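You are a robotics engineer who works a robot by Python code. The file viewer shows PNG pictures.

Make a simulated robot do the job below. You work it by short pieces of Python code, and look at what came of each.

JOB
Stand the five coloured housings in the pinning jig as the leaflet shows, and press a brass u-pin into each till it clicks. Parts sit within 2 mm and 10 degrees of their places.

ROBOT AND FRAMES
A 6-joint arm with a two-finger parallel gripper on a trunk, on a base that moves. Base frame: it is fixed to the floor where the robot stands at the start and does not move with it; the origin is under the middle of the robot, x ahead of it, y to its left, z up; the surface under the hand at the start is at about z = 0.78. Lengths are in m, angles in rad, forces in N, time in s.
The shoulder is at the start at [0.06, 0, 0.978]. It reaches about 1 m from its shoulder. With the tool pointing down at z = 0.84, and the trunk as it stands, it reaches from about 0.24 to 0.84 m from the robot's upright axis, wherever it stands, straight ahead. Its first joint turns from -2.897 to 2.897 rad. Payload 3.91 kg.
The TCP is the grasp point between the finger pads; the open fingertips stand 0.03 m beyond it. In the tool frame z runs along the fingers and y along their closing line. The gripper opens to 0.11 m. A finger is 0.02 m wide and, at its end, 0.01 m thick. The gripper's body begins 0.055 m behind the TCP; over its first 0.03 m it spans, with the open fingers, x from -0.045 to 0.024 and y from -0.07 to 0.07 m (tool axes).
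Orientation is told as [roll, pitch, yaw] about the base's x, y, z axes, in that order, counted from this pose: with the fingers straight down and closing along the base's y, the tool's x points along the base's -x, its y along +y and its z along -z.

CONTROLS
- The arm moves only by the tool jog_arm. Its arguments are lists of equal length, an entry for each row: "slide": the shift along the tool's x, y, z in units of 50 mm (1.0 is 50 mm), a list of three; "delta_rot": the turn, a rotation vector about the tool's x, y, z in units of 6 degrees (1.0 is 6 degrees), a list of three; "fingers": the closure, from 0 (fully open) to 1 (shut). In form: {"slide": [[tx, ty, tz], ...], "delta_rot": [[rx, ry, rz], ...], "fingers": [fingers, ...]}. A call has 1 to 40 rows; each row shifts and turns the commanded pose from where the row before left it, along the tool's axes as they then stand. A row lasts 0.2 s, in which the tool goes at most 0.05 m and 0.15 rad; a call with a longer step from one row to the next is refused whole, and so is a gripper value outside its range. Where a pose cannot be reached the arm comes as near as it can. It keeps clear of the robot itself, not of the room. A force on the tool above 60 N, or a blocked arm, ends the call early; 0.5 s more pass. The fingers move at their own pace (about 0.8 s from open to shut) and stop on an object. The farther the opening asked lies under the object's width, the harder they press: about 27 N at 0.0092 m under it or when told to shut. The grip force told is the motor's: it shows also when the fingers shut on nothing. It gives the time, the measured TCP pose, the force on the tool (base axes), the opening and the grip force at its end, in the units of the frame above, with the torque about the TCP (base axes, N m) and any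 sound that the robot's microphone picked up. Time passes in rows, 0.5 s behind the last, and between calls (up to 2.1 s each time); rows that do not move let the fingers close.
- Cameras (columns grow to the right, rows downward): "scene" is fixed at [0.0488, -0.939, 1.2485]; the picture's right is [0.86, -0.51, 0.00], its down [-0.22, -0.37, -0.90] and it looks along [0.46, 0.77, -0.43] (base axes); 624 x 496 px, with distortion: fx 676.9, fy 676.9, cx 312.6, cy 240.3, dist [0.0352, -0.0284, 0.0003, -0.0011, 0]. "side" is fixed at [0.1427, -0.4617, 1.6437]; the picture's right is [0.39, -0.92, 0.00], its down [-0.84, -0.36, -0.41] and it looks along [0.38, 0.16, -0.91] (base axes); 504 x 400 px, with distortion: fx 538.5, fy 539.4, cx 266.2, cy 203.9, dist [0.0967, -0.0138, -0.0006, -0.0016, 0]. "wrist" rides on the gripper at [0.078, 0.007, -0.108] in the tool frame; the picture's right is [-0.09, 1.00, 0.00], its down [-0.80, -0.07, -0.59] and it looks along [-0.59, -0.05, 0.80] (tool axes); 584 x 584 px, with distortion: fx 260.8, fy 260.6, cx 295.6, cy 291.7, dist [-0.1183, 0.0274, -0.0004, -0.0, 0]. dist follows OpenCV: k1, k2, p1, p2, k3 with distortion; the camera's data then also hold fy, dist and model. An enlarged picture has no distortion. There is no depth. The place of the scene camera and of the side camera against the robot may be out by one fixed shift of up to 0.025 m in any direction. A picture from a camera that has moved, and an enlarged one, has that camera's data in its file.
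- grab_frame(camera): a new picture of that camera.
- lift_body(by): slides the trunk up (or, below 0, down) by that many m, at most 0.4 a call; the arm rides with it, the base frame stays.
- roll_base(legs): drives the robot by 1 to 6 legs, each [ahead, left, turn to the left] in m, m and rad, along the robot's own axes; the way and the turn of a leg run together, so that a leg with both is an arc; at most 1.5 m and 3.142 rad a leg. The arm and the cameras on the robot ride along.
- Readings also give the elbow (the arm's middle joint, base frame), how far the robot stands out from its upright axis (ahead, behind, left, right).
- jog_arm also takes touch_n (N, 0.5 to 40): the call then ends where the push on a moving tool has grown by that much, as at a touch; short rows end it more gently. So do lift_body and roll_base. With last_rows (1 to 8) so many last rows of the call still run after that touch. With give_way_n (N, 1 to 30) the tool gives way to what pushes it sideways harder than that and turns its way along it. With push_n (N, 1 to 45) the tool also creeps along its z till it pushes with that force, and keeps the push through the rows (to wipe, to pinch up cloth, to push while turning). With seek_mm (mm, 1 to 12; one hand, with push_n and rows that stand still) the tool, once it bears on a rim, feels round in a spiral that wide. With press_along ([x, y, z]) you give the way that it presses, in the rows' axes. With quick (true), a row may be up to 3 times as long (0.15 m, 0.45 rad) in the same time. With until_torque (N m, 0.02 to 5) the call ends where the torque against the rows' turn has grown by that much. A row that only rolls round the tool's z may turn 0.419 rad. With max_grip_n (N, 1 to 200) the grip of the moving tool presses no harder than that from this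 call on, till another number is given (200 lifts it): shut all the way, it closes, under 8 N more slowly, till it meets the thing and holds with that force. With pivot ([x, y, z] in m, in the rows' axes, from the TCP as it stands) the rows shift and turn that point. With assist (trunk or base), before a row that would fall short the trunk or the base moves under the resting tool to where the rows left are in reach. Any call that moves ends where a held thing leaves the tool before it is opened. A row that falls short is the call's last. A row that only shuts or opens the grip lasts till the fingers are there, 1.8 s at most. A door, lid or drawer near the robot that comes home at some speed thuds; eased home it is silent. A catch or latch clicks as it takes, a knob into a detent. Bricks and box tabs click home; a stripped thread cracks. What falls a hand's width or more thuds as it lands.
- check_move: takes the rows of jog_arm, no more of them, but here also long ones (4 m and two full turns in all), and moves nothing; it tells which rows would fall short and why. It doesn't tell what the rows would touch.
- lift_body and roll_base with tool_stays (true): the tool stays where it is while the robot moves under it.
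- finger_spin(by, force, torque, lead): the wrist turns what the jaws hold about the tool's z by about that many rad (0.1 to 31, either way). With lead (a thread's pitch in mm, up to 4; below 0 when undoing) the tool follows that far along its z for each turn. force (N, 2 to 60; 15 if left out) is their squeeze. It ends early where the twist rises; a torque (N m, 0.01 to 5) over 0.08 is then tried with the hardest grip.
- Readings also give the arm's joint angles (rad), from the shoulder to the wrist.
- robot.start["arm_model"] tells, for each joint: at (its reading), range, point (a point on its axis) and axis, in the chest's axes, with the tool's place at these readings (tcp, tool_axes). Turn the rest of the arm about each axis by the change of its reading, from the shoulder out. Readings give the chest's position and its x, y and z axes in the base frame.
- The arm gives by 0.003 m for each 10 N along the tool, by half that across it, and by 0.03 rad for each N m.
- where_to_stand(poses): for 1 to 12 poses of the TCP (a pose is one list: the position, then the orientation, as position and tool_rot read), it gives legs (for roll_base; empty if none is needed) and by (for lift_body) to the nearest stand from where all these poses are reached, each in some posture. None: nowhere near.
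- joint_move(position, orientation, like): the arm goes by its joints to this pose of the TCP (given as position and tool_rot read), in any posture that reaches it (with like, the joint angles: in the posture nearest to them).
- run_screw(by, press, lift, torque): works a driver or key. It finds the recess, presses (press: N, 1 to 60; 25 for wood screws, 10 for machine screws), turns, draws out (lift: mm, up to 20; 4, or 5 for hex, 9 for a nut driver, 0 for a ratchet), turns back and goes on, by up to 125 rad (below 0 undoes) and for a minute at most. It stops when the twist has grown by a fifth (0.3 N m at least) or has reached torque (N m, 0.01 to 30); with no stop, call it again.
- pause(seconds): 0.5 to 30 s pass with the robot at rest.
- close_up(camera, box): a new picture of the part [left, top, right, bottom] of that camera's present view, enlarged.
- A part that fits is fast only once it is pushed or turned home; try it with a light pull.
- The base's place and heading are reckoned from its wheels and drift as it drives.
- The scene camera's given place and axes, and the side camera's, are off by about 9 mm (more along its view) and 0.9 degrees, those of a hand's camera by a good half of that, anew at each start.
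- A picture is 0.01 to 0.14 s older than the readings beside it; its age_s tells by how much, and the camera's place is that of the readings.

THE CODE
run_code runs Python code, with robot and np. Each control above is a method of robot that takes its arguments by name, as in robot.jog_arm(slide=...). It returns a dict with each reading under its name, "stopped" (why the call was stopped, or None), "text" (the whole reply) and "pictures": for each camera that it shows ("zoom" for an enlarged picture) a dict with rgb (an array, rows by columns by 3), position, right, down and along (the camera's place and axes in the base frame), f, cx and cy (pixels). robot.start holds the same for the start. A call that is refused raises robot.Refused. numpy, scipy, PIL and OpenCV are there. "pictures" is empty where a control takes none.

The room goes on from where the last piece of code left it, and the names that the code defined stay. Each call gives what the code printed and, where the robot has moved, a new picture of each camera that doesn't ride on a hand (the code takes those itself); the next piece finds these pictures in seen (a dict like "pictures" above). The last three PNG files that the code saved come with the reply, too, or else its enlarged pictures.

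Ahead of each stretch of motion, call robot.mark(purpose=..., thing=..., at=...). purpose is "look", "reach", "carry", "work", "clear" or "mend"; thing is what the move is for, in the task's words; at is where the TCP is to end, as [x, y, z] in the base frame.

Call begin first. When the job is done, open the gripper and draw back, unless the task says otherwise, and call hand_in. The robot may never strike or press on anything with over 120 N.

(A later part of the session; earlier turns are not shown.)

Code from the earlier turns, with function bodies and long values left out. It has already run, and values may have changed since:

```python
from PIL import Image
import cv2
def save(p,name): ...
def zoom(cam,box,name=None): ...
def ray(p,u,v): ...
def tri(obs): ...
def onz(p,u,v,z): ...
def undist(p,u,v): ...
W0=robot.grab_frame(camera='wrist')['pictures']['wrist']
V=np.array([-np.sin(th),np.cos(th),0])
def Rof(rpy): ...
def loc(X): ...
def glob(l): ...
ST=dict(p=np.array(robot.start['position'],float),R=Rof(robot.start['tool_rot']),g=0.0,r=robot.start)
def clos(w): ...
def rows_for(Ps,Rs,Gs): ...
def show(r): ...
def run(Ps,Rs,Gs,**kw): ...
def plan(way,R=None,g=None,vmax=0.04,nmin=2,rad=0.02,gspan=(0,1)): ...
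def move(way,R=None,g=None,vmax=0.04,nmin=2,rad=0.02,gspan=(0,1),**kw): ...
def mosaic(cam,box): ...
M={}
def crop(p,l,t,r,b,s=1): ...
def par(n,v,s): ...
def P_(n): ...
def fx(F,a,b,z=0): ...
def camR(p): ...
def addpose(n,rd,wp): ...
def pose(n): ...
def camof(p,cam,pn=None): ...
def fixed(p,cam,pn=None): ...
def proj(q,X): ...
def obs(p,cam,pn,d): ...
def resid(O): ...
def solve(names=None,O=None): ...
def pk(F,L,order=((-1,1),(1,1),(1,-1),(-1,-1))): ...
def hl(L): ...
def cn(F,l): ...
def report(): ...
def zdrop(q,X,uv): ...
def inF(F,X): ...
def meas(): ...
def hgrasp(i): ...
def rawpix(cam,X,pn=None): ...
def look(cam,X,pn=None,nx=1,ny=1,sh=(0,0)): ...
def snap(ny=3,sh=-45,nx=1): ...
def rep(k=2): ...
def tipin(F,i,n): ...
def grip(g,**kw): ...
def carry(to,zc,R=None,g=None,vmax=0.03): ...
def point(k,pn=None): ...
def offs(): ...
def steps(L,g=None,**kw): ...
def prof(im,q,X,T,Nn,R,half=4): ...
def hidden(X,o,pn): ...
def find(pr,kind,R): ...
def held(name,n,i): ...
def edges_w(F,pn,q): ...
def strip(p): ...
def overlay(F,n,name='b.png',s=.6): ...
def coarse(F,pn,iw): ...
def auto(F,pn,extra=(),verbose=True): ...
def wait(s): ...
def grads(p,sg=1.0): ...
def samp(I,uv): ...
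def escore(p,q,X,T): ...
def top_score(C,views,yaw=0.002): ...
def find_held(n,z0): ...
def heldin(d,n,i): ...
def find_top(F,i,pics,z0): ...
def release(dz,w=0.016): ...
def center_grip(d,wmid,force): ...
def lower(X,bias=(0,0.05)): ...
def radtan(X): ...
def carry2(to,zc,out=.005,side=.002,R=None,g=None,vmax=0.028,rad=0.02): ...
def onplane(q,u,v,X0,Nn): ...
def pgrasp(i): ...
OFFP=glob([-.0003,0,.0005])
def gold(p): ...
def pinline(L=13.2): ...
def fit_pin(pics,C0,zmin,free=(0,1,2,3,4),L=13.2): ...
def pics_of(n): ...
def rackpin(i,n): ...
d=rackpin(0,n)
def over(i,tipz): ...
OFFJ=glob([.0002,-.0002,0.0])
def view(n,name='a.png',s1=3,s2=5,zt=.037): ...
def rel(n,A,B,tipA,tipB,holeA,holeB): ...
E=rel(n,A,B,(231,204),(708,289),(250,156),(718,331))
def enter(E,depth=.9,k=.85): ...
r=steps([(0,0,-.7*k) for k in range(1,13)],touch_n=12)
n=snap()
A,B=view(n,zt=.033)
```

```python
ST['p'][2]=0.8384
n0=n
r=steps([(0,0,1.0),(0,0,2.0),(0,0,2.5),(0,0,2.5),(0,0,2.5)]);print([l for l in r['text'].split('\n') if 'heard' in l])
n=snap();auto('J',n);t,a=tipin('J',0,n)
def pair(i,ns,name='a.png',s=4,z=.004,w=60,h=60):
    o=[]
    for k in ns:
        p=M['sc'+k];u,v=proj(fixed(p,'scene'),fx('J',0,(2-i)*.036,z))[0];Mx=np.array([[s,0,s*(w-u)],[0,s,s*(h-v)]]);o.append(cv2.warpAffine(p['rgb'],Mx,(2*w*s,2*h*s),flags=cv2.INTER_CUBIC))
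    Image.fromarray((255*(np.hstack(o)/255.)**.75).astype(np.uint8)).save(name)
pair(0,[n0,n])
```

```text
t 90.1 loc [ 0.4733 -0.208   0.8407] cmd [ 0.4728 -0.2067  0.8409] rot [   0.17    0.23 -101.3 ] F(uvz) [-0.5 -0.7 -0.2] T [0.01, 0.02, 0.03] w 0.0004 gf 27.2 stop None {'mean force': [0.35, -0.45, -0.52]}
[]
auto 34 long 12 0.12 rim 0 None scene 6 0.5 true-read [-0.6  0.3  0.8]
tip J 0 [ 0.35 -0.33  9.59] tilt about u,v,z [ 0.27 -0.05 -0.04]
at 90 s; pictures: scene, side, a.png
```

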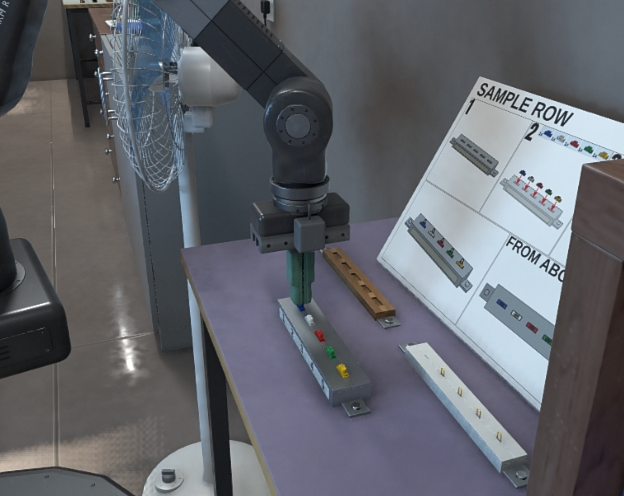

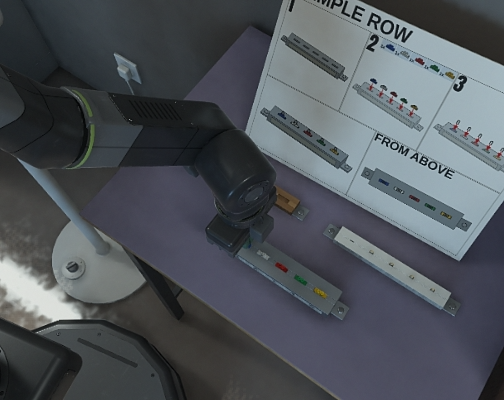

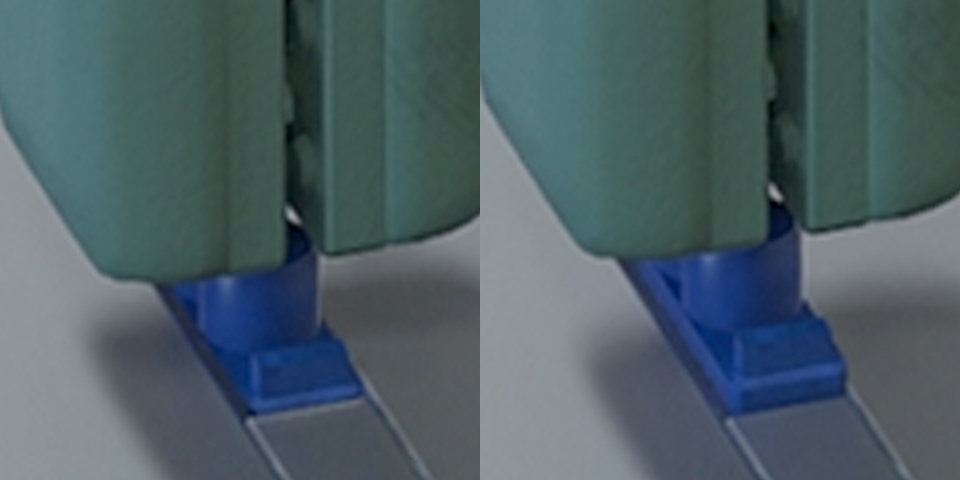

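```python
def setdown(dz,w=0.010):
    p0=ST['p'].copy();p=p0+[0,0,dz/1000];return run([(p0+p)/2,p,p,p],[ST['R']]*4,[ST['g']]*3+[clos(w)])
robot.mark(purpose='clear',thing='brass u-pin',at=over(0,8).tolist())
r=setdown(-1.3)
assert r['width']>0.008
def goto_pin(i):
    global n,d,A,B
    g=pgrasp(i);robot.mark(purpose='reach',thing='brass u-pin',at=g.tolist())
    carry(g+OFFP,0.866,vmax=0.028);wait(.8)
    n=snap();auto('P',n);tipin('P',i,n);d=rackpin(i,n);A,B=view(n,s1=2,s2=3,zt=.031)
def jigpin(i):
    X=fx('J',0,(2-i)*.036,.008);a_=look('scene',X);b_=look('side',X);pics=[(a_,fixed(a_,'scene')),(b_,fixed(b_,'side'))]
    M['scJ%d'%i]=a_;M['sdJ%d'%i]=b_
    if i<4:
        C,tl=fit_pin(pics,fx('J',0,(2-i)*.036,.0136),P_('J')[2]+.006,free=(0,1,2));print('pin in housing',i,np.round(inF('J',C)-[0,(2-i)*36,0],2))
    pair(i,['J%d'%i],'b.png',z=.007)
OFFP=glob([.0005,.0006,-.0003])
goto_pin(1);jigpin(0)
```

```text
t 91.4 loc [ 0.4716 -0.2078  0.8396] cmd [ 0.4728 -0.2067  0.8396] rot [   0.06    0.23 -101.3 ] F(uvz) [-0.5  0.2 -0.1] T [0.0, -0.02, -0.01] w 0.0091 gf 0.0 stop None {'mean force': [-0.19, -0.18, 0.28]}
t 94.5 loc [ 0.5762 -0.3844  0.8266] cmd [ 0.5784 -0.3825  0.8272] rot [   0.06   -0.23 -101.36] F(uvz) [ 0.9 -0.   0.7] T [0.01, -0.05, -0.02] w 0.0091 gf 0.1 stop None {}
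t 95.3 loc [ 0.5765 -0.3841  0.827 ] cmd [ 0.5784 -0.3825  0.8272] rot [   0.11   -0.23 -101.36] F(uvz) [0.4 0.1 0.1] T [-0.01, 0.01, -0.01] w 0.0091 gf 0.0 stop None {'mean force': [-0.26, 0.21, 0.04]}
auto 35 long 20 0.04 rim 6 0.99 scene 6 0.3 true-read [ 0.8 -0.2  1.9]
tip P 1 [-0.4  -1.35  4.99] tilt about u,v,z [-0.2  -0.11 -0.05]
pin apex [-0.04 -0.43  8.07] tilt [ 4.5 -0.8] in tool [ 0.92  0.36 26.92]
pin in housing 0 [-0.1   0.13 14.12]
at 95 s; pictures: scene, side, a.png, b.png
```

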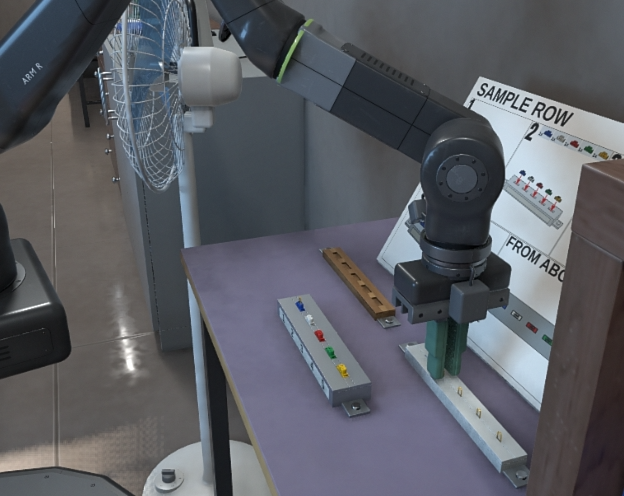

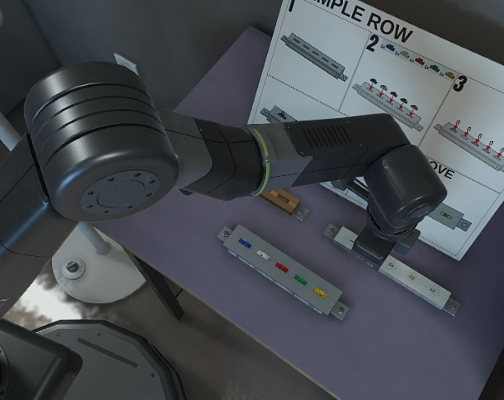

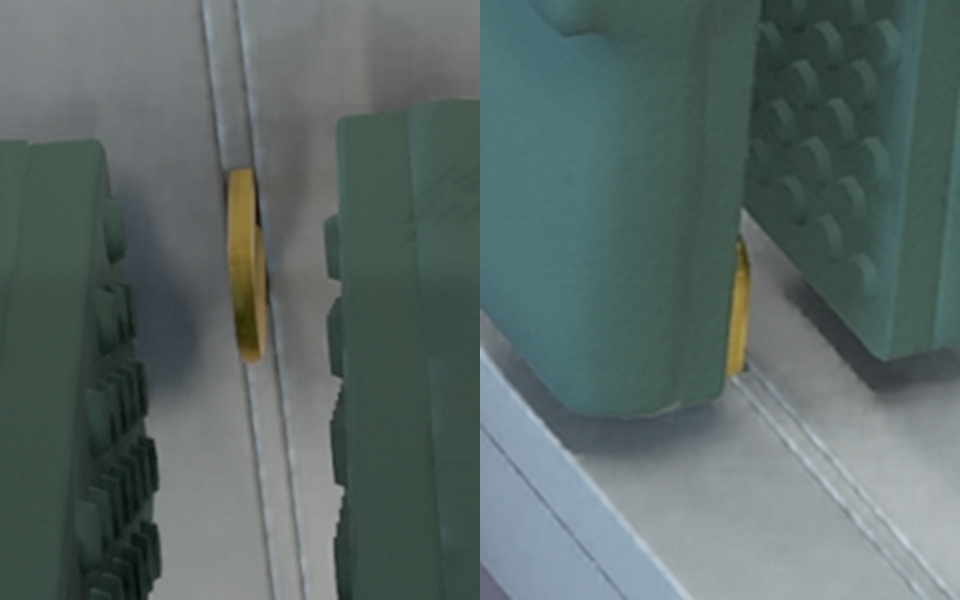

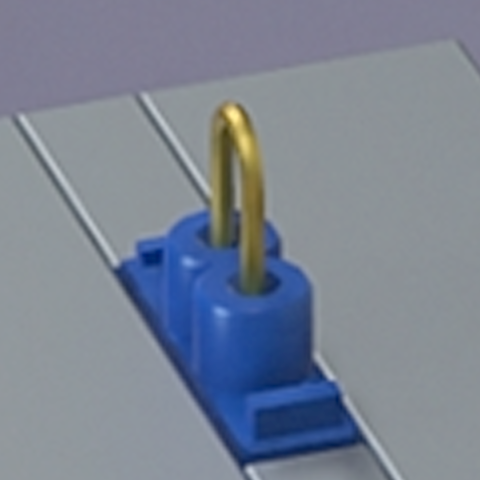

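```python
def centre_pin(i):
    global n
    for k in range(3):
        t,_=tipin('P',i,n)
        if abs(t[0]+.03)<.6 and abs(t[1])<1.5 and 2.6<t[2]<4.0: return t
        D=(np.array([-.03,-.1,3.3])-t)*.8;assert abs(D).max()<3
        steps([D*.5,D,D,D,D]);n=snap();auto('P',n)
    raise Exception('not centred')
def fetch(i):
    global n,A,B
    t=centre_pin(i);r=grip(1.0)
    assert r['gripper_force']>20 and np.linalg.norm(r['mean force'])<6
    robot.mark(purpose='carry',thing='brass u-pin',at=over(i,16.3).tolist())
    carry(over(i,16.3)+OFFJ+V*t[1]/1000,0.870,vmax=0.025);wait(.8)
    n=snap();auto('J',n);tipin('J',i,n);A,B=view(n)
OFFJ=glob([.0003,.0001,0.0003])
fetch(1)
```

```text
tip P 1 [-0.4  -1.35  4.99] tilt about u,v,z [-0.2  -0.11 -0.05]
t 96.4 loc [ 0.5777 -0.3824  0.8265] cmd [ 0.5787 -0.3814  0.8258] rot [   0.11   -0.23 -101.36] F(uvz) [ 0.4 -0.5 -0.2] T [0.01, -0.02, -0.01] w 0.0091 gf 0.1 stop None {'mean force': [0.08, 0.2, 0.06]}
auto 36 long 18 0.03 rim 9 0.53 scene 6 0.1 true-read [ 0.5 -0.2  1. ]
tip P 1 [0.52 0.35 3.62] tilt about u,v,z [-0.23 -0.16 -0.03]
t 97.0 loc [ 0.5775 -0.3828  0.8265] cmd [ 0.5787 -0.3814  0.8258] rot [   0.06   -0.17 -101.36] F(uvz) [-0.1  0.7  0.3] T [0.02, 0.0, 0.0] w 0.0007 gf 26.4 stop None {'mean force': [-0.46, -0.22, -0.01]}
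t 100.1 loc [ 0.473  -0.2412  0.8489] cmd [ 0.4728 -0.2427  0.8485] rot [  -0.06   -0.17 -101.36] F(uvz) [-0.3 -0.5  0.3] T [-0.01, 0.03, -0.03] w 0.0006 gf 26.9 stop None {}
t 100.9 loc [ 0.473  -0.2413  0.8494] cmd [ 0.4728 -0.2427  0.8485] rot [   0.06   -0.17 -101.36] F(uvz) [-0.5 -0.4 -0.1] T [-0.02, 0.01, 0.0] w 0.0006 gf 27.1 stop None {'mean force': [0.0, 0.01, 0.3]}
auto 37 long 23 0.32 rim 4 0.24 scene 4 0.7 true-read [-0.1 -1.2  0.6]
tip J 1 [ 0.49  0.57 18.1 ] tilt about u,v,z [-0.36 -0.05 -0.07]
at 101 s; pictures: scene, side, a.png
```

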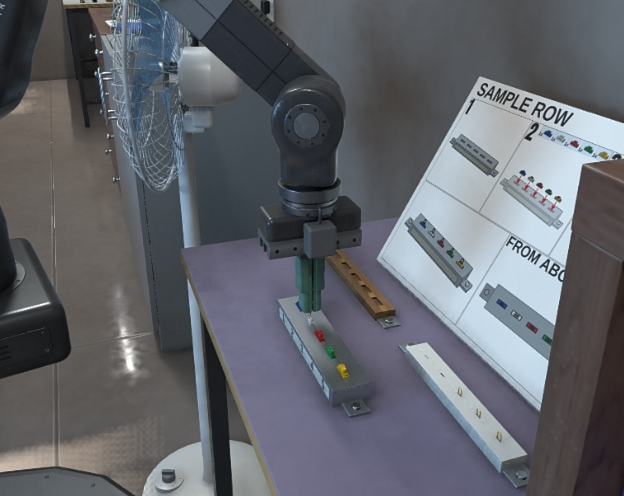

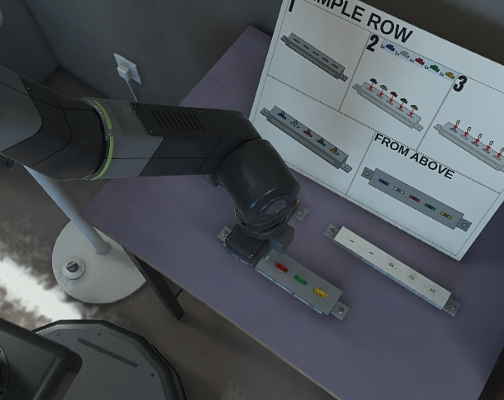

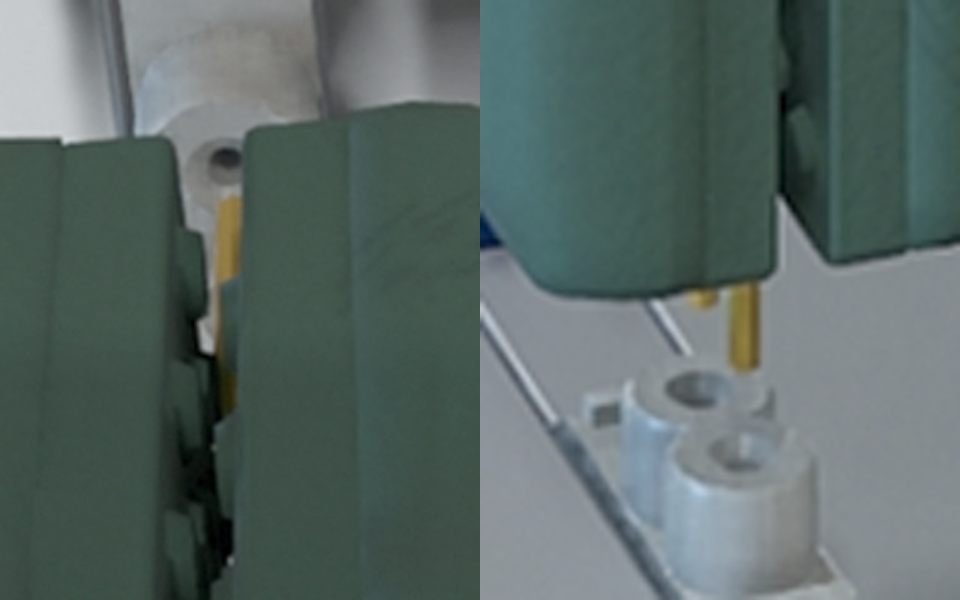

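```python
E=rel(n,A,B,(235,210),(703,300),(227,175),(698,388))
assert abs(E[:2]).max()<1 and 3<E[2]<6
robot.mark(purpose='work',thing='brass u-pin',at=over(1,8).tolist())
r=enter(E)
n=snap();auto('J',n);t,a=tipin('J',1,n);A,B=view(n)
```

```text
tip-hole [0.39 0.58 3.75] miss 0.0 0.1 hole in J [ 0.07 38.65  6.  ] tip in tool [ 2.71 -0.04 38.33]
t 102.8 loc [ 0.4728 -0.2429  0.8439] cmd [ 0.4725 -0.2432  0.8439] rot [   0.06   -0.17 -101.36] F(uvz) [ 0.5  0.  -0.6] T [0.01, -0.04, -0.04] w 0.0006 gf 27.2 stop None {'mean force': [-0.16, -0.33, -0.13]}
auto 38 long 21 0.51 rim 4 0.14 scene 5 1.3 true-read [-0.6 -0.1  0.9]
tip J 1 [-0.28  0.13 12.84] tilt about u,v,z [-0.25  0.05 -0.02]
at 103 s; pictures: scene, side, a.png
```

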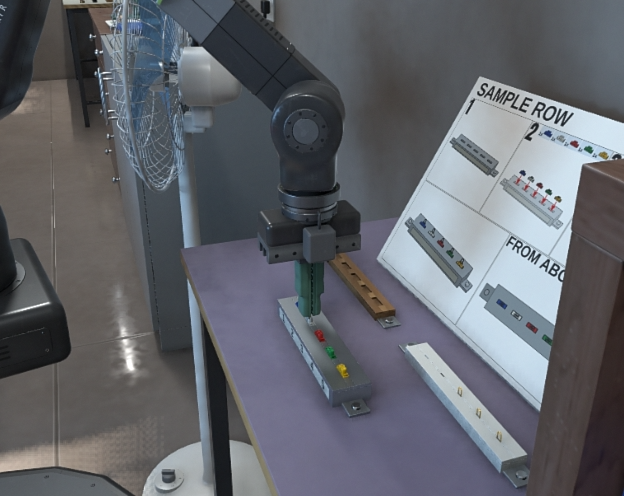

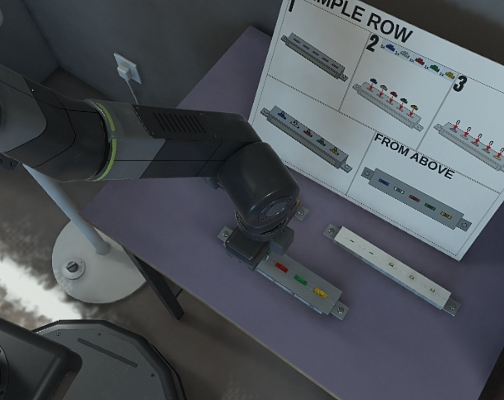

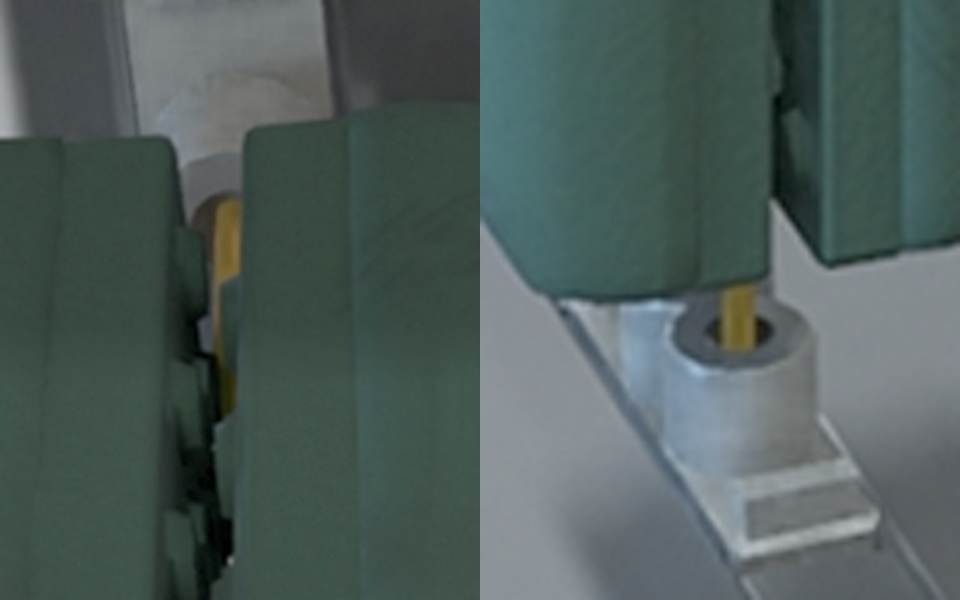

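```python
def heard(r): return [l for l in r['text'].split('\n') if 'heard' in l]
def press(i):
    global n,A,B,RISE
    robot.mark(purpose='work',thing='brass u-pin',at=over(i,8).tolist())
    r=steps([(0,0,-.7*k) for k in range(1,14)],touch_n=12);h=heard(r);print(h)
    n=snap();auto('J',n);t0,_=tipin('J',i,n);n0=n;F=max(0,r['ft_force'][2])
    if r['stopped']: ST['p'][2]=pose(n)[0][2]-F*.0003
    if not any('snap' in x or 'click' in x for x in h): A,B=view(n,zt=.033);return False
    up=F*.3+1.15
    r=steps([(0,0,up*.4),(0,0,up*.8)]+[(0,0,up)]*3);print(heard(r))
    n=snap();auto('J',n);t1,_=tipin('J',i,n);RISE=t1[2]-t0[2];print('rise',RISE);pair(i,[n0,n]);return True
print(press(1))
```

```text
t 106.3 loc [ 0.4724 -0.2427  0.8398] cmd [ 0.4725 -0.2432  0.8348] rot [   0.06   -0.23 -101.36] F(uvz) [ 0.1 -1.1  3.3] T [0.01, 0.02, -0.01] w 0.0006 gf 26.8 stop stopped in row 13: the force on the tool changed by as much as was asked; the commanded pose now lies on the row's line, as far along as the tool got {}
['heard: snap']
auto 39 long 19 0.45 rim 4 0.06 scene 6 0.3 true-read [ 0.5 -0.2  0.7]
tip J 1 [0.44 0.33 8.63] tilt about u,v,z [-0.21  0.07 -0.05]
t 107.4 loc [ 0.4733 -0.2428  0.8418] cmd [ 0.4725 -0.2432  0.8417] rot [   0.06   -0.17 -101.36] F(uvz) [0. 0. 0.] T [0.01, 0.0, 0.0] w 0.0006 gf 27.0 stop None {'mean force': [0.19, 0.08, 0.81]}
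[]
auto 40 long 20 0.55 rim 4 0.22 scene 6 0.3 true-read [-0.6 -0.6  0.3]
tip J 1 [ 0.28 -0.2  10.16] tilt about u,v,z [-0.23 -0.02 -0.07]
rise 1.5331885863998362
True
at 107 s; pictures: scene, side, a.png
```

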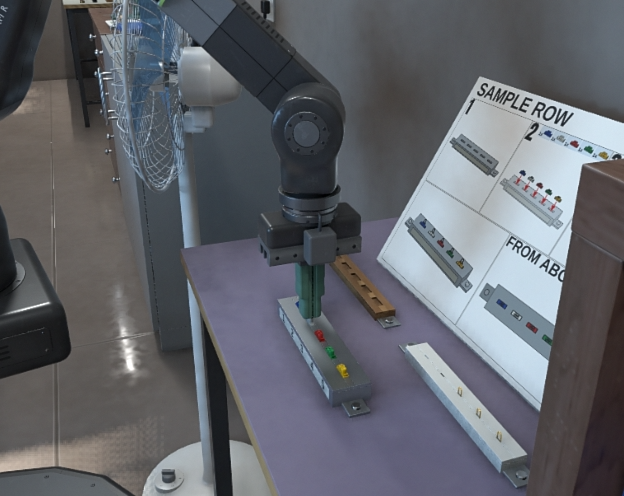

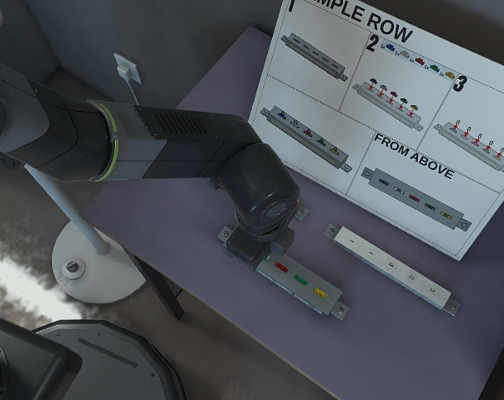

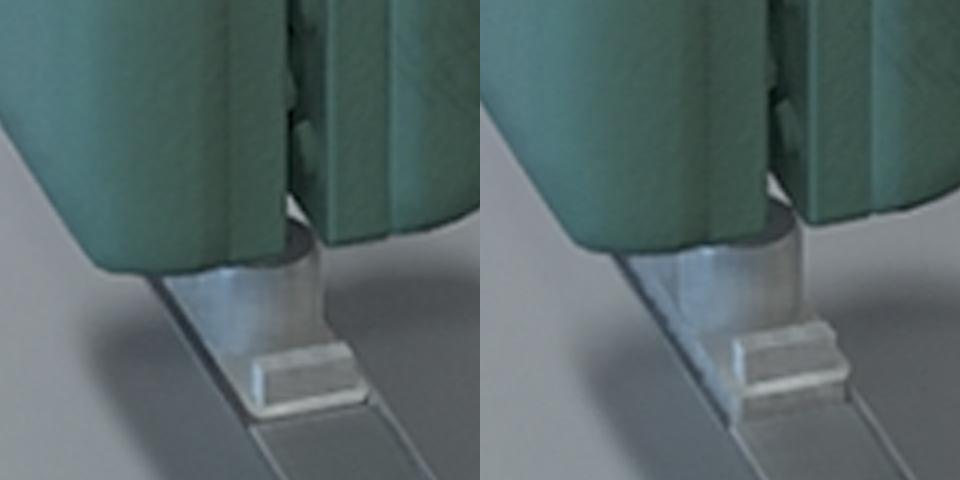

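```python
robot.mark(purpose='clear',thing='brass u-pin',at=over(1,8.6).tolist())
r=setdown(-1.3);assert r['width']>0.008
OFFP=glob([.0005,.0015,-.0012]);OFFJ=glob([.0001,-.0002,-.0004])
goto_pin(2);jigpin(1)
q=fixed(W0,'wrist','0')
for uv in((8,190),(45,260),(84,330)): print('table edge',loc(onz(q,*undist(W0,*uv),.78)))
fetch(2)
```

```text
t 108.7 loc [ 0.4717 -0.244   0.8389] cmd [ 0.4725 -0.2432  0.8404] rot [  -0.06   -0.17 -101.36] F(uvz) [-0.2  0.7  0.6] T [0.04, -0.01, 0.01] w 0.0091 gf 0.1 stop None {'mean force': [0.27, 0.14, 0.33]}
t 111.9 loc [ 0.5771 -0.4181  0.8267] cmd [ 0.5785 -0.4176  0.8263] rot [  -0.06   -0.17 -101.36] F(uvz) [0.4 0.2 0. ] T [0.02, -0.04, 0.02] w 0.0091 gf 0.1 stop None {}
t 112.7 loc [ 0.5771 -0.4181  0.8269] cmd [ 0.5785 -0.4176  0.8263] rot [   0.06   -0.17 -101.36] F(uvz) [0.1 0.5 1. ] T [0.02, -0.01, 0.0] w 0.0091 gf 0.0 stop None {'mean force': [0.02, -0.25, -0.02]}
auto 41 long 28 0.05 rim 9 0.33 scene 6 0.3 true-read [ 0.4 -0.1  0.6]
tip P 2 [-0.35  0.78  3.62] tilt about u,v,z [-0.05 -0.01 -0.05]
pin apex [-0.01 -0.12  8.54] tilt [ 3.5 -0.7] in tool [-0.91  0.34 25.08]
pin in housing 1 [-0.08  0.32 14.21]
table edge [ 0.4803 -0.6181  0.78  ]
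table edge [ 0.6151 -0.6157  0.78  ]
table edge [ 0.807  -0.6076  0.78  ]
tip P 2 [-0.35  0.78  3.62] tilt about u,v,z [-0.05 -0.01 -0.05]
t 113.5 loc [ 0.5772 -0.4181  0.8269] cmd [ 0.5785 -0.4176  0.8263] rot [  -0.06   -0.17 -101.36] F(uvz) [0.2 0.5 1. ] T [0.01, -0.04, 0.0] w 0.0006 gf 26.8 stop None {'mean force': [0.22, 0.21, 0.1]}
t 116.6 loc [ 0.4741 -0.2779  0.8488] cmd [ 0.4727 -0.2784  0.8478] rot [  -0.06   -0.17 -101.36] F(uvz) [ 0.  -0.6  0. ] T [-0.01, 0.01, -0.03] w 0.0006 gf 26.9 stop None {}
t 117.4 loc [ 0.4742 -0.2781  0.8491] cmd [ 0.4727 -0.2784  0.8478] rot [  -0.06   -0.17 -101.36] F(uvz) [-0.2 -0.5 -0.5] T [0.01, 0.0, -0.04] w 0.0006 gf 27.4 stop None {'mean force': [-0.05, 0.18, 0.07]}
auto 42 long 27 0.23 rim 4 0.01 scene 4 0.2 true-read [-0.2  0.4  0.2]
tip J 2 [ 1.41  1.56 17.36] tilt about u,v,z [-0.06  0.15 -0.09]
at 117 s; pictures: scene, side, b.png, a.png
```

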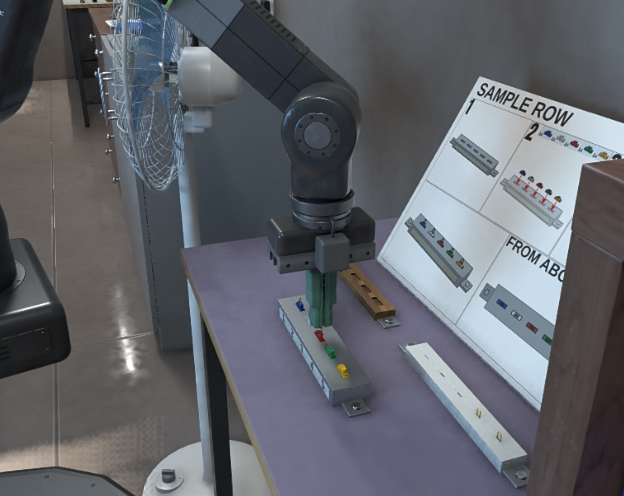

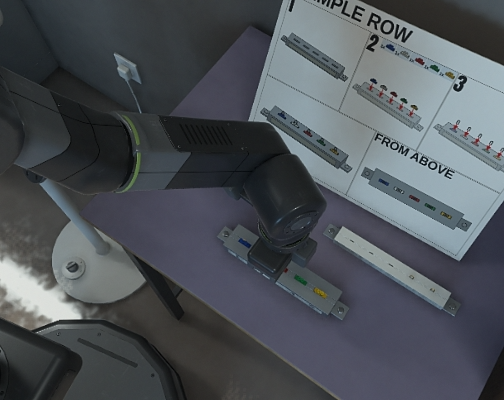

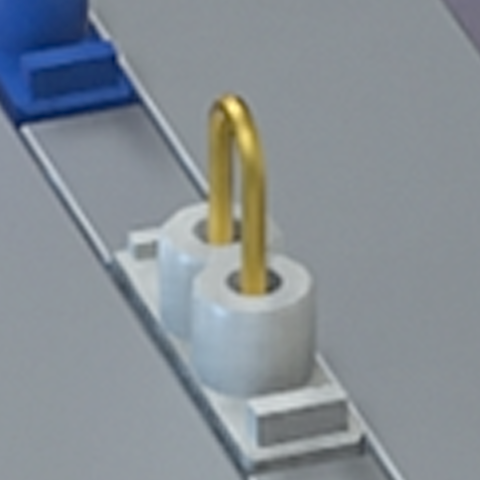

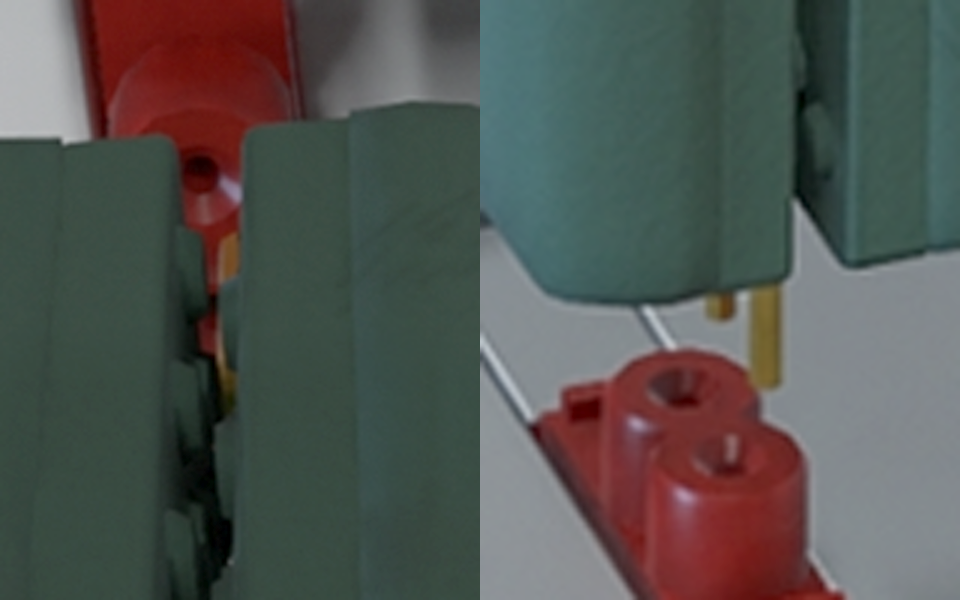

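```python
E=rel(n,A,B,(236,249),(720,313),(201,187),(679,385))
assert abs(E[:2]).max()<2 and 2<E[2]<6
robot.mark(purpose='work',thing='brass u-pin',at=over(2,8).tolist())
r=enter(E,k=.8)
n=snap();auto('J',n);t,a=tipin('J',2,n);A,B=view(n)
```

```text
tip-hole [ 1.29 -0.69  3.45] miss 0.1 0.0 hole in J [0.13 3.5  5.65] tip in tool [ 1.26  0.02 38.27]
t 119.3 loc [ 0.4714 -0.2796  0.8434] cmd [ 0.4717 -0.2779  0.8435] rot [  -0.17    0.   -101.3 ] F(uvz) [-0.  -0.3  0.4] T [-0.01, -0.03, -0.01] w 0.0006 gf 27.2 stop None {'mean force': [0.18, -0.1, 0.04]}
auto 43 long 26 0.13 rim 4 0.25 scene 6 1.5 true-read [0.9 2.2 1.2]
tip J 2 [-0.31  1.82 12.64] tilt about u,v,z [-0.02  0.16 -0.08]
at 119 s; pictures: scene, side, a.png
```

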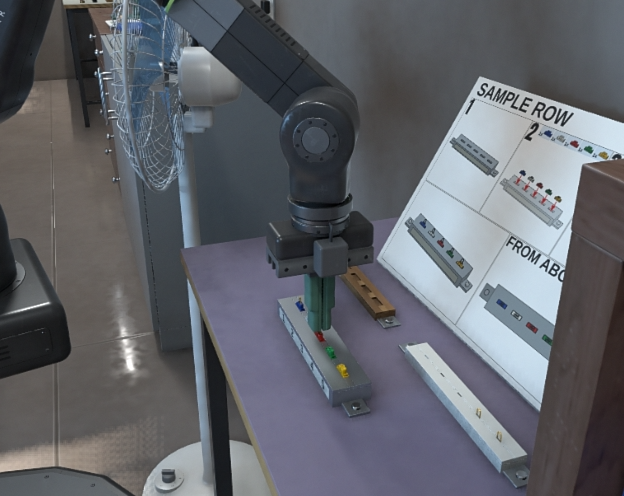

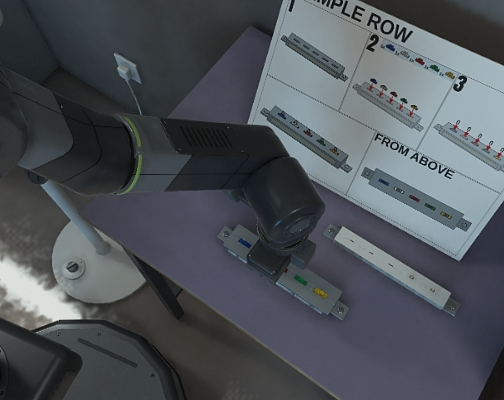

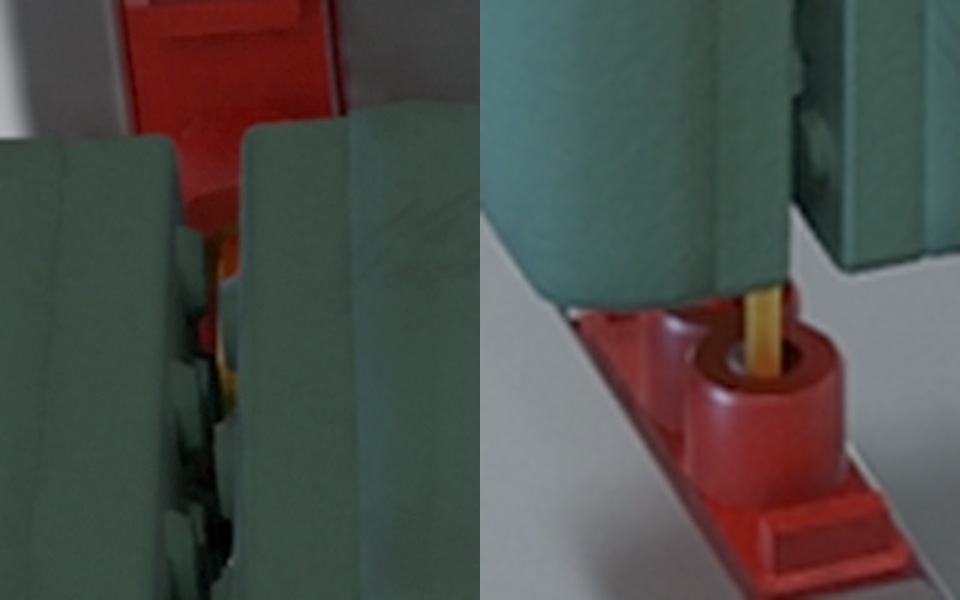

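```python
print(press(2))
```

```text
t 122.1 loc [ 0.4723 -0.2769  0.8391] cmd [ 0.4717 -0.2779  0.8344] rot [   0.11   -0.23 -101.3 ] F(uvz) [-0.2 -1.3 11.5] T [-0.09, 0.03, 0.04] w 0.0006 gf 27.5 stop None {}
['heard: snap']
auto 44 long 22 0.26 rim 4 0.25 scene 6 0.7 true-read [-0.4  0.4 -0.3]
tip J 2 [-0.5   2.66  6.85] tilt about u,v,z [-0.18 -0.14 -0.06]
t 123.4 loc [ 0.4722 -0.278   0.8399] cmd [ 0.4717 -0.2779  0.839 ] rot [   0.23   -0.23 -101.3 ] F(uvz) [ 2.5 -0.6  2. ] T [-0.01, -0.1, -0.01] w 0.0006 gf 27.3 stop None {'mean force': [1.78, -1.2, 2.59]}
[]
auto 45 long 25 0.25 rim 4 0.14 scene 6 0.5 true-read [-0.5  1.   0.1]
tip J 2 [-0.69  2.16  8.06] tilt about u,v,z [-0.14 -0.23 -0.03]
rise 1.208299688638891
True
at 123 s; pictures: scene, side, a.png
```

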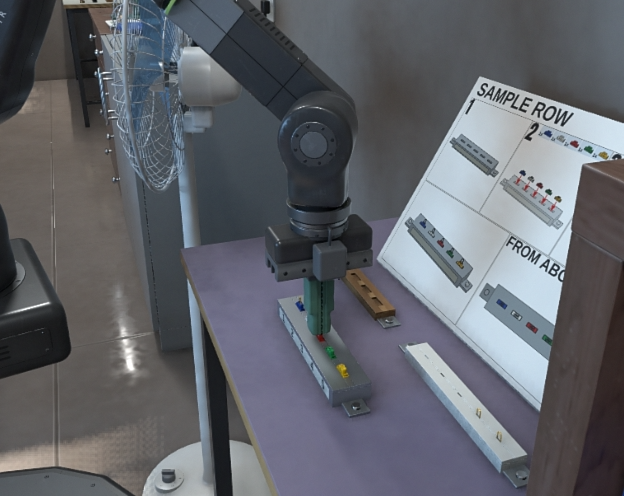

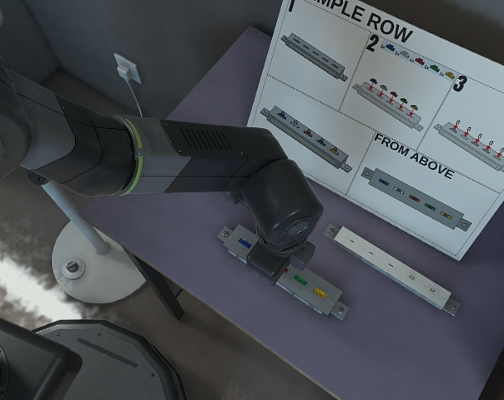

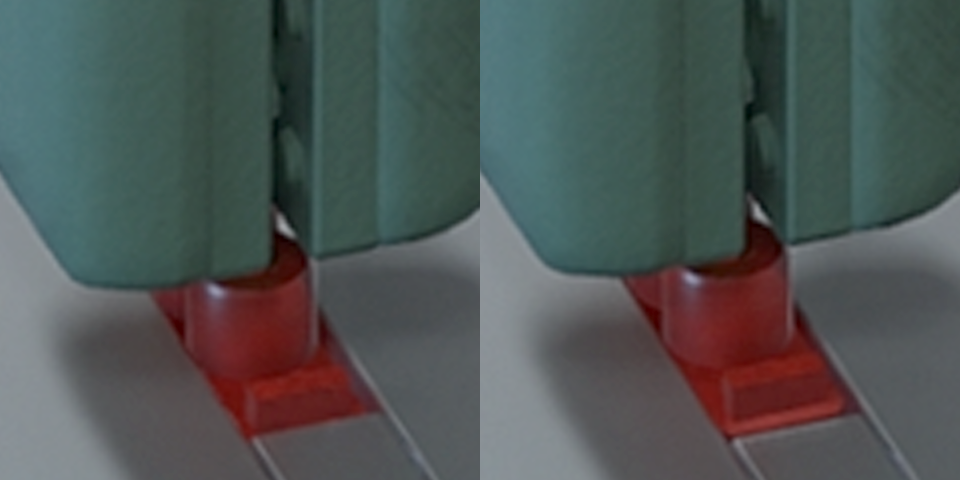

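```python
n0=n
r=steps([(.2,-.05,.8),(.3,-.1,1.5)]+[(.3,-.1,1.8)]*3);print(heard(r))
n=snap();auto('J',n);t,a=tipin('J',2,n);pair(2,[n0,n])
```

```text
t 124.5 loc [ 0.4724 -0.2779  0.8415] cmd [ 0.472  -0.278   0.8408] rot [   0.11   -0.17 -101.3 ] F(uvz) [ 1.1 -0.4 -0.1] T [0.02, -0.02, 0.0] w 0.0006 gf 27.0 stop None {'mean force': [0.53, 0.23, 0.14]}
[]
auto 46 long 25 0.23 rim 4 0.04 scene 6 0.5 true-read [-0.6  0.3 -0.1]
tip J 2 [-0.66  1.63  9.52] tilt about u,v,z [-0.07 -0.17 -0.06]
at 125 s; pictures: scene, side, a.png
```

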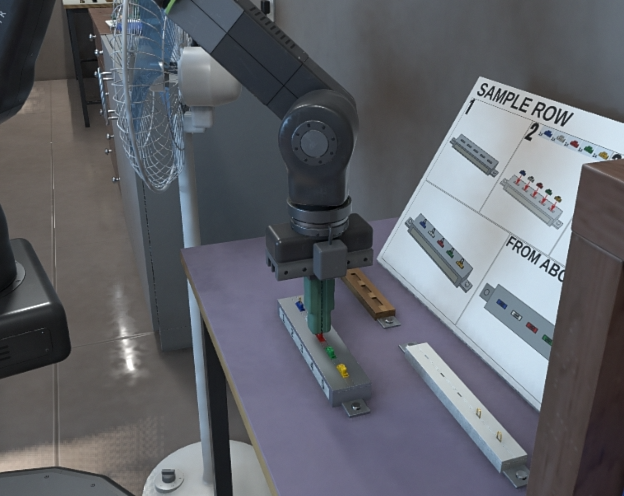

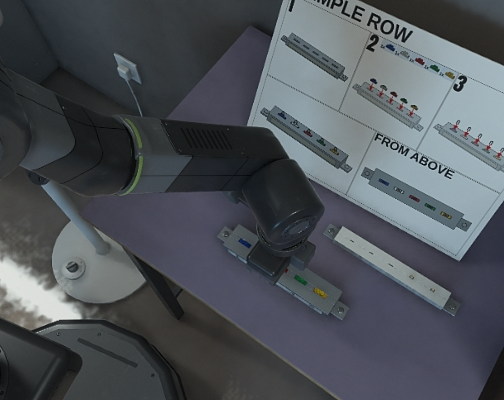

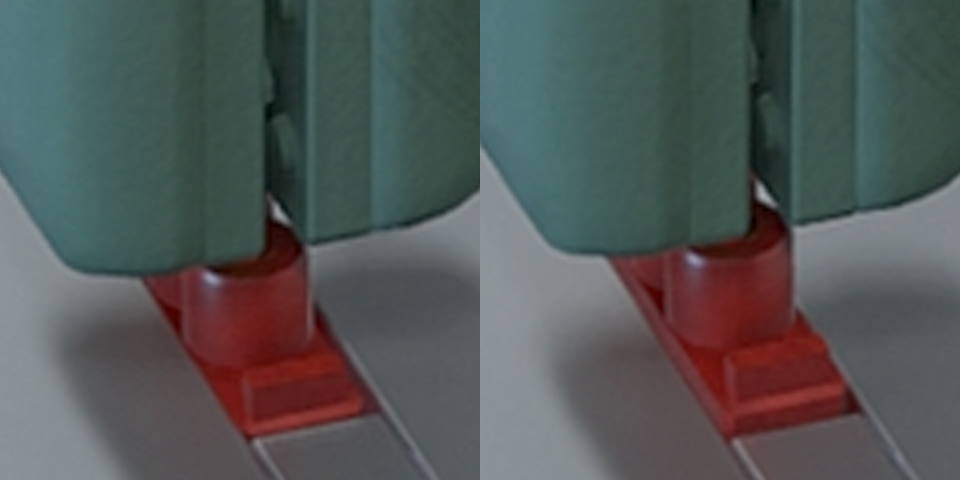

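```python
robot.mark(purpose='clear',thing='brass u-pin',at=over(2,8.6).tolist())
r=setdown(-.9);assert r['width']>0.008
OFFP=glob([.0006,.0008,-.0013]);OFFJ=glob([-.0002,-.0002,-.0006])
goto_pin(3);jigpin(2)
fetch(3)
```

```text
t 125.8 loc [ 0.4723 -0.2784  0.8414] cmd [ 0.472  -0.278   0.8399] rot [   0.     -0.17 -101.3 ] F(uvz) [-0.2  0.3  0.8] T [0.0, -0.03, 0.03] w 0.0093 gf 0.0 stop None {'mean force': [0.22, 0.47, 0.0]}
t 129.1 loc [ 0.5778 -0.4553  0.8269] cmd [ 0.5787 -0.4543  0.8262] rot [   0.     -0.17 -101.3 ] F(uvz) [-0.7  0.5 -0.3] T [0.03, 0.01, 0.0] w 0.0093 gf 0.0 stop None {}
t 129.9 loc [ 0.5776 -0.4555  0.8268] cmd [ 0.5787 -0.4543  0.8262] rot [   0.     -0.17 -101.3 ] F(uvz) [-0.4  0.4 -0.2] T [-0.01, 0.0, -0.02] w 0.0093 gf 0.1 stop None {'mean force': [-0.2, -0.01, -0.08]}
auto 47 long 27 0.04 rim 12 0.32 scene 6 0.3 true-read [0.7 1.  0.4]
tip P 3 [0.32 0.57 3.34] tilt about u,v,z [-0.03 -0.02  0.01]
pin apex [-0.07 -0.72  7.69] tilt [ 6.2 -0.9] in tool [-1.3  -0.39 25.65]
pin in housing 2 [-0.38 -0.43 14.21]
tip P 3 [0.32 0.57 3.34] tilt about u,v,z [-0.03 -0.02  0.01]
t 130.4 loc [ 0.5778 -0.4556  0.8267] cmd [ 0.5787 -0.4543  0.8262] rot [   0.06    0.   -101.3 ] F(uvz) [-0.7  0.4  0.2] T [-0.02, 0.0, -0.03] w 0.0009 gf 27.3 stop None {'mean force': [0.3, -0.2, 0.29]}
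t 133.5 loc [ 0.4731 -0.3154  0.8493] cmd [ 0.4721 -0.3153  0.8476] rot [   0.06    0.   -101.3 ] F(uvz) [-0.6 -0.1  0.5] T [0.01, 0.01, 0.02] w 0.0009 gf 26.3 stop None {}
t 134.3 loc [ 0.4729 -0.3155  0.8497] cmd [ 0.4721 -0.3153  0.8476] rot [   0.06    0.   -101.3 ] F(uvz) [ 1.  -0.4 -0.7] T [0.03, -0.03, 0.03] w 0.0009 gf 27.1 stop None {'mean force': [0.25, 0.13, -0.12]}
auto 48 long 27 0.51 rim 4 0.17 scene 5 1.3 true-read [-0.1  0.1  0.8]
tip J 3 [ 0.2  -0.09 18.59] tilt about u,v,z [-0.11  0.07  0.02]
at 134 s; pictures: scene, side, b.png, a.png
```

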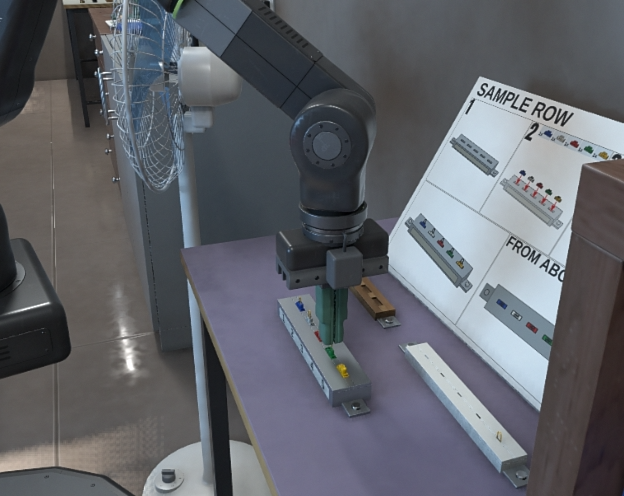

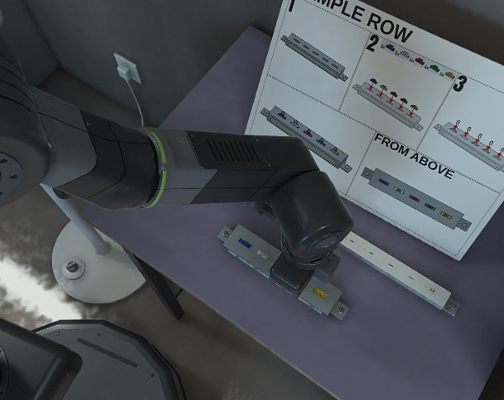

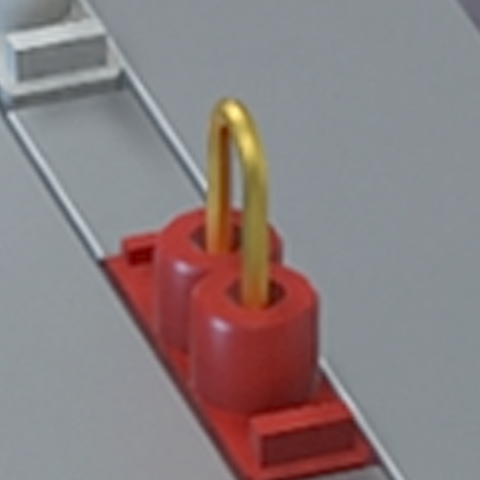

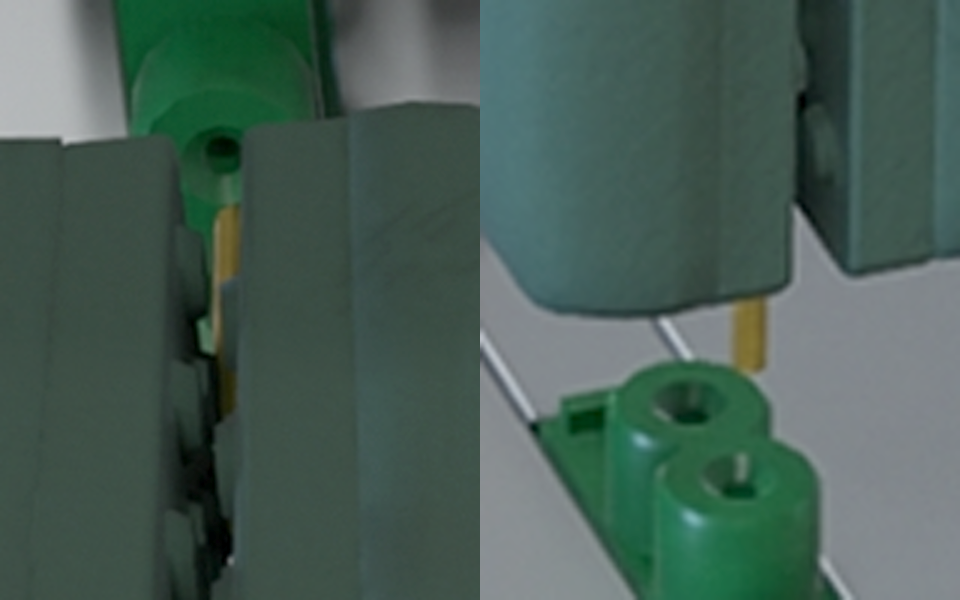

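```python
E=rel(n,A,B,(234,220),(701,290),(224,165),(689,402))
assert abs(E[:2]).max()<2 and 2<E[2]<6.5
robot.mark(purpose='work',thing='brass u-pin',at=over(3,8).tolist())
r=enter(E,k=.7,depth=.7)
n=snap();auto('J',n);t,a=tipin('J',3,n);A,B=view(n)
```

```text
tip-hole [0.47 0.3  4.71] miss 0.0 0.0 hole in J [ -0.32 -33.87   5.94] tip in tool [ 2.53 -0.04 37.94]
t 136.2 loc [ 0.4711 -0.3148  0.8428] cmd [ 0.4717 -0.3156  0.8422] rot [   0.06    0.   -101.3 ] F(uvz) [0.4 0.1 0.2] T [0.02, -0.02, 0.02] w 0.0009 gf 27.1 stop None {'mean force': [0.18, 0.07, 0.25]}
auto 49 long 27 0.47 rim 4 0.17 scene 3 0.3 true-read [ 0.4 -0.3  0.8]
tip J 3 [-1.07  0.07 11.69] tilt about u,v,z [-0.2  -0.01 -0.01]
at 136 s; pictures: scene, side, a.png
```

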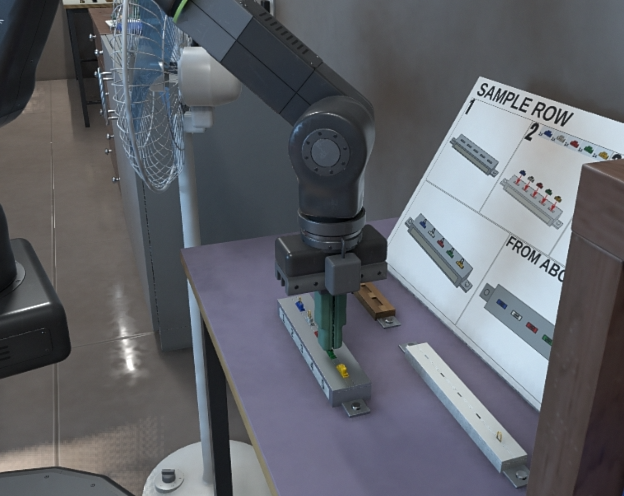

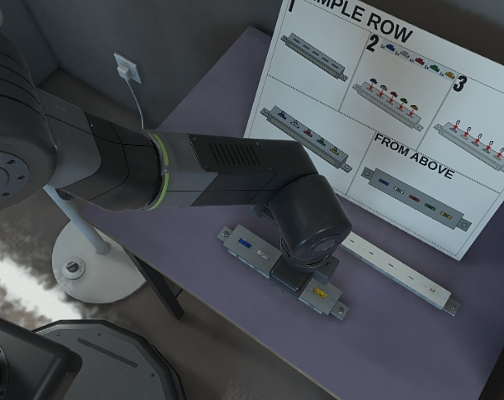

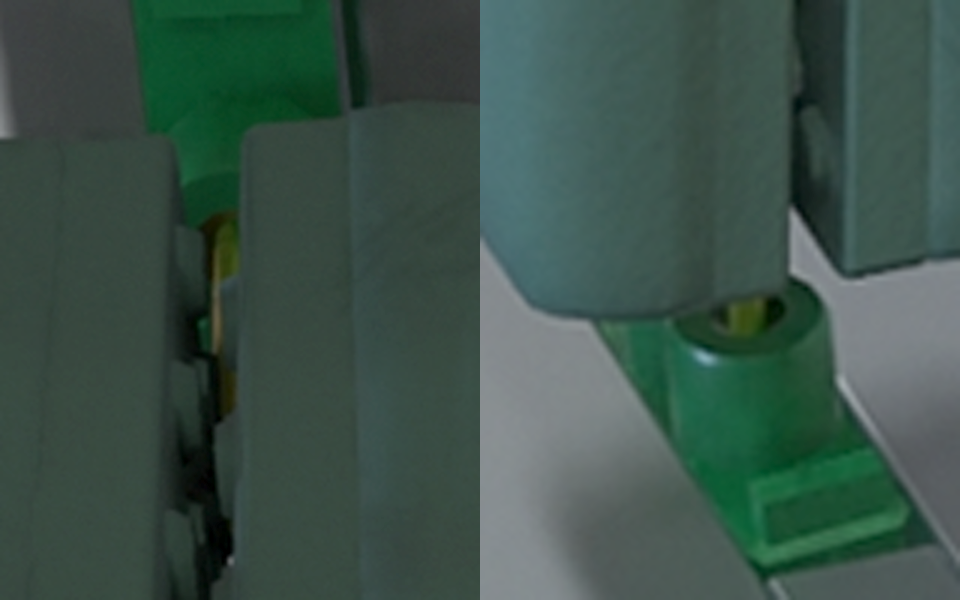

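```python
r=steps([(.35,-.05,-.15)]+[(.65,-.1,-.3)]*4)
n=snap();auto('J',n);t,a=tipin('J',3,n);A,B=view(n)
```

```text
t 137.3 loc [ 0.4709 -0.3169  0.8421] cmd [ 0.4724 -0.3157  0.8419] rot [   0.06    0.   -101.3 ] F(uvz) [1.  0.4 0.1] T [-0.02, -0.01, 0.01] w 0.0009 gf 26.6 stop None {'mean force': [0.02, -0.05, 0.21]}
auto 50 long 26 0.49 rim 4 0.16 scene 3 0.5 true-read [1.4 1.  1.7]
tip J 3 [-0.22 -0.62 11.87] tilt about u,v,z [-0.09 -0.04  0.02]
at 137 s; pictures: scene, side, a.png
```

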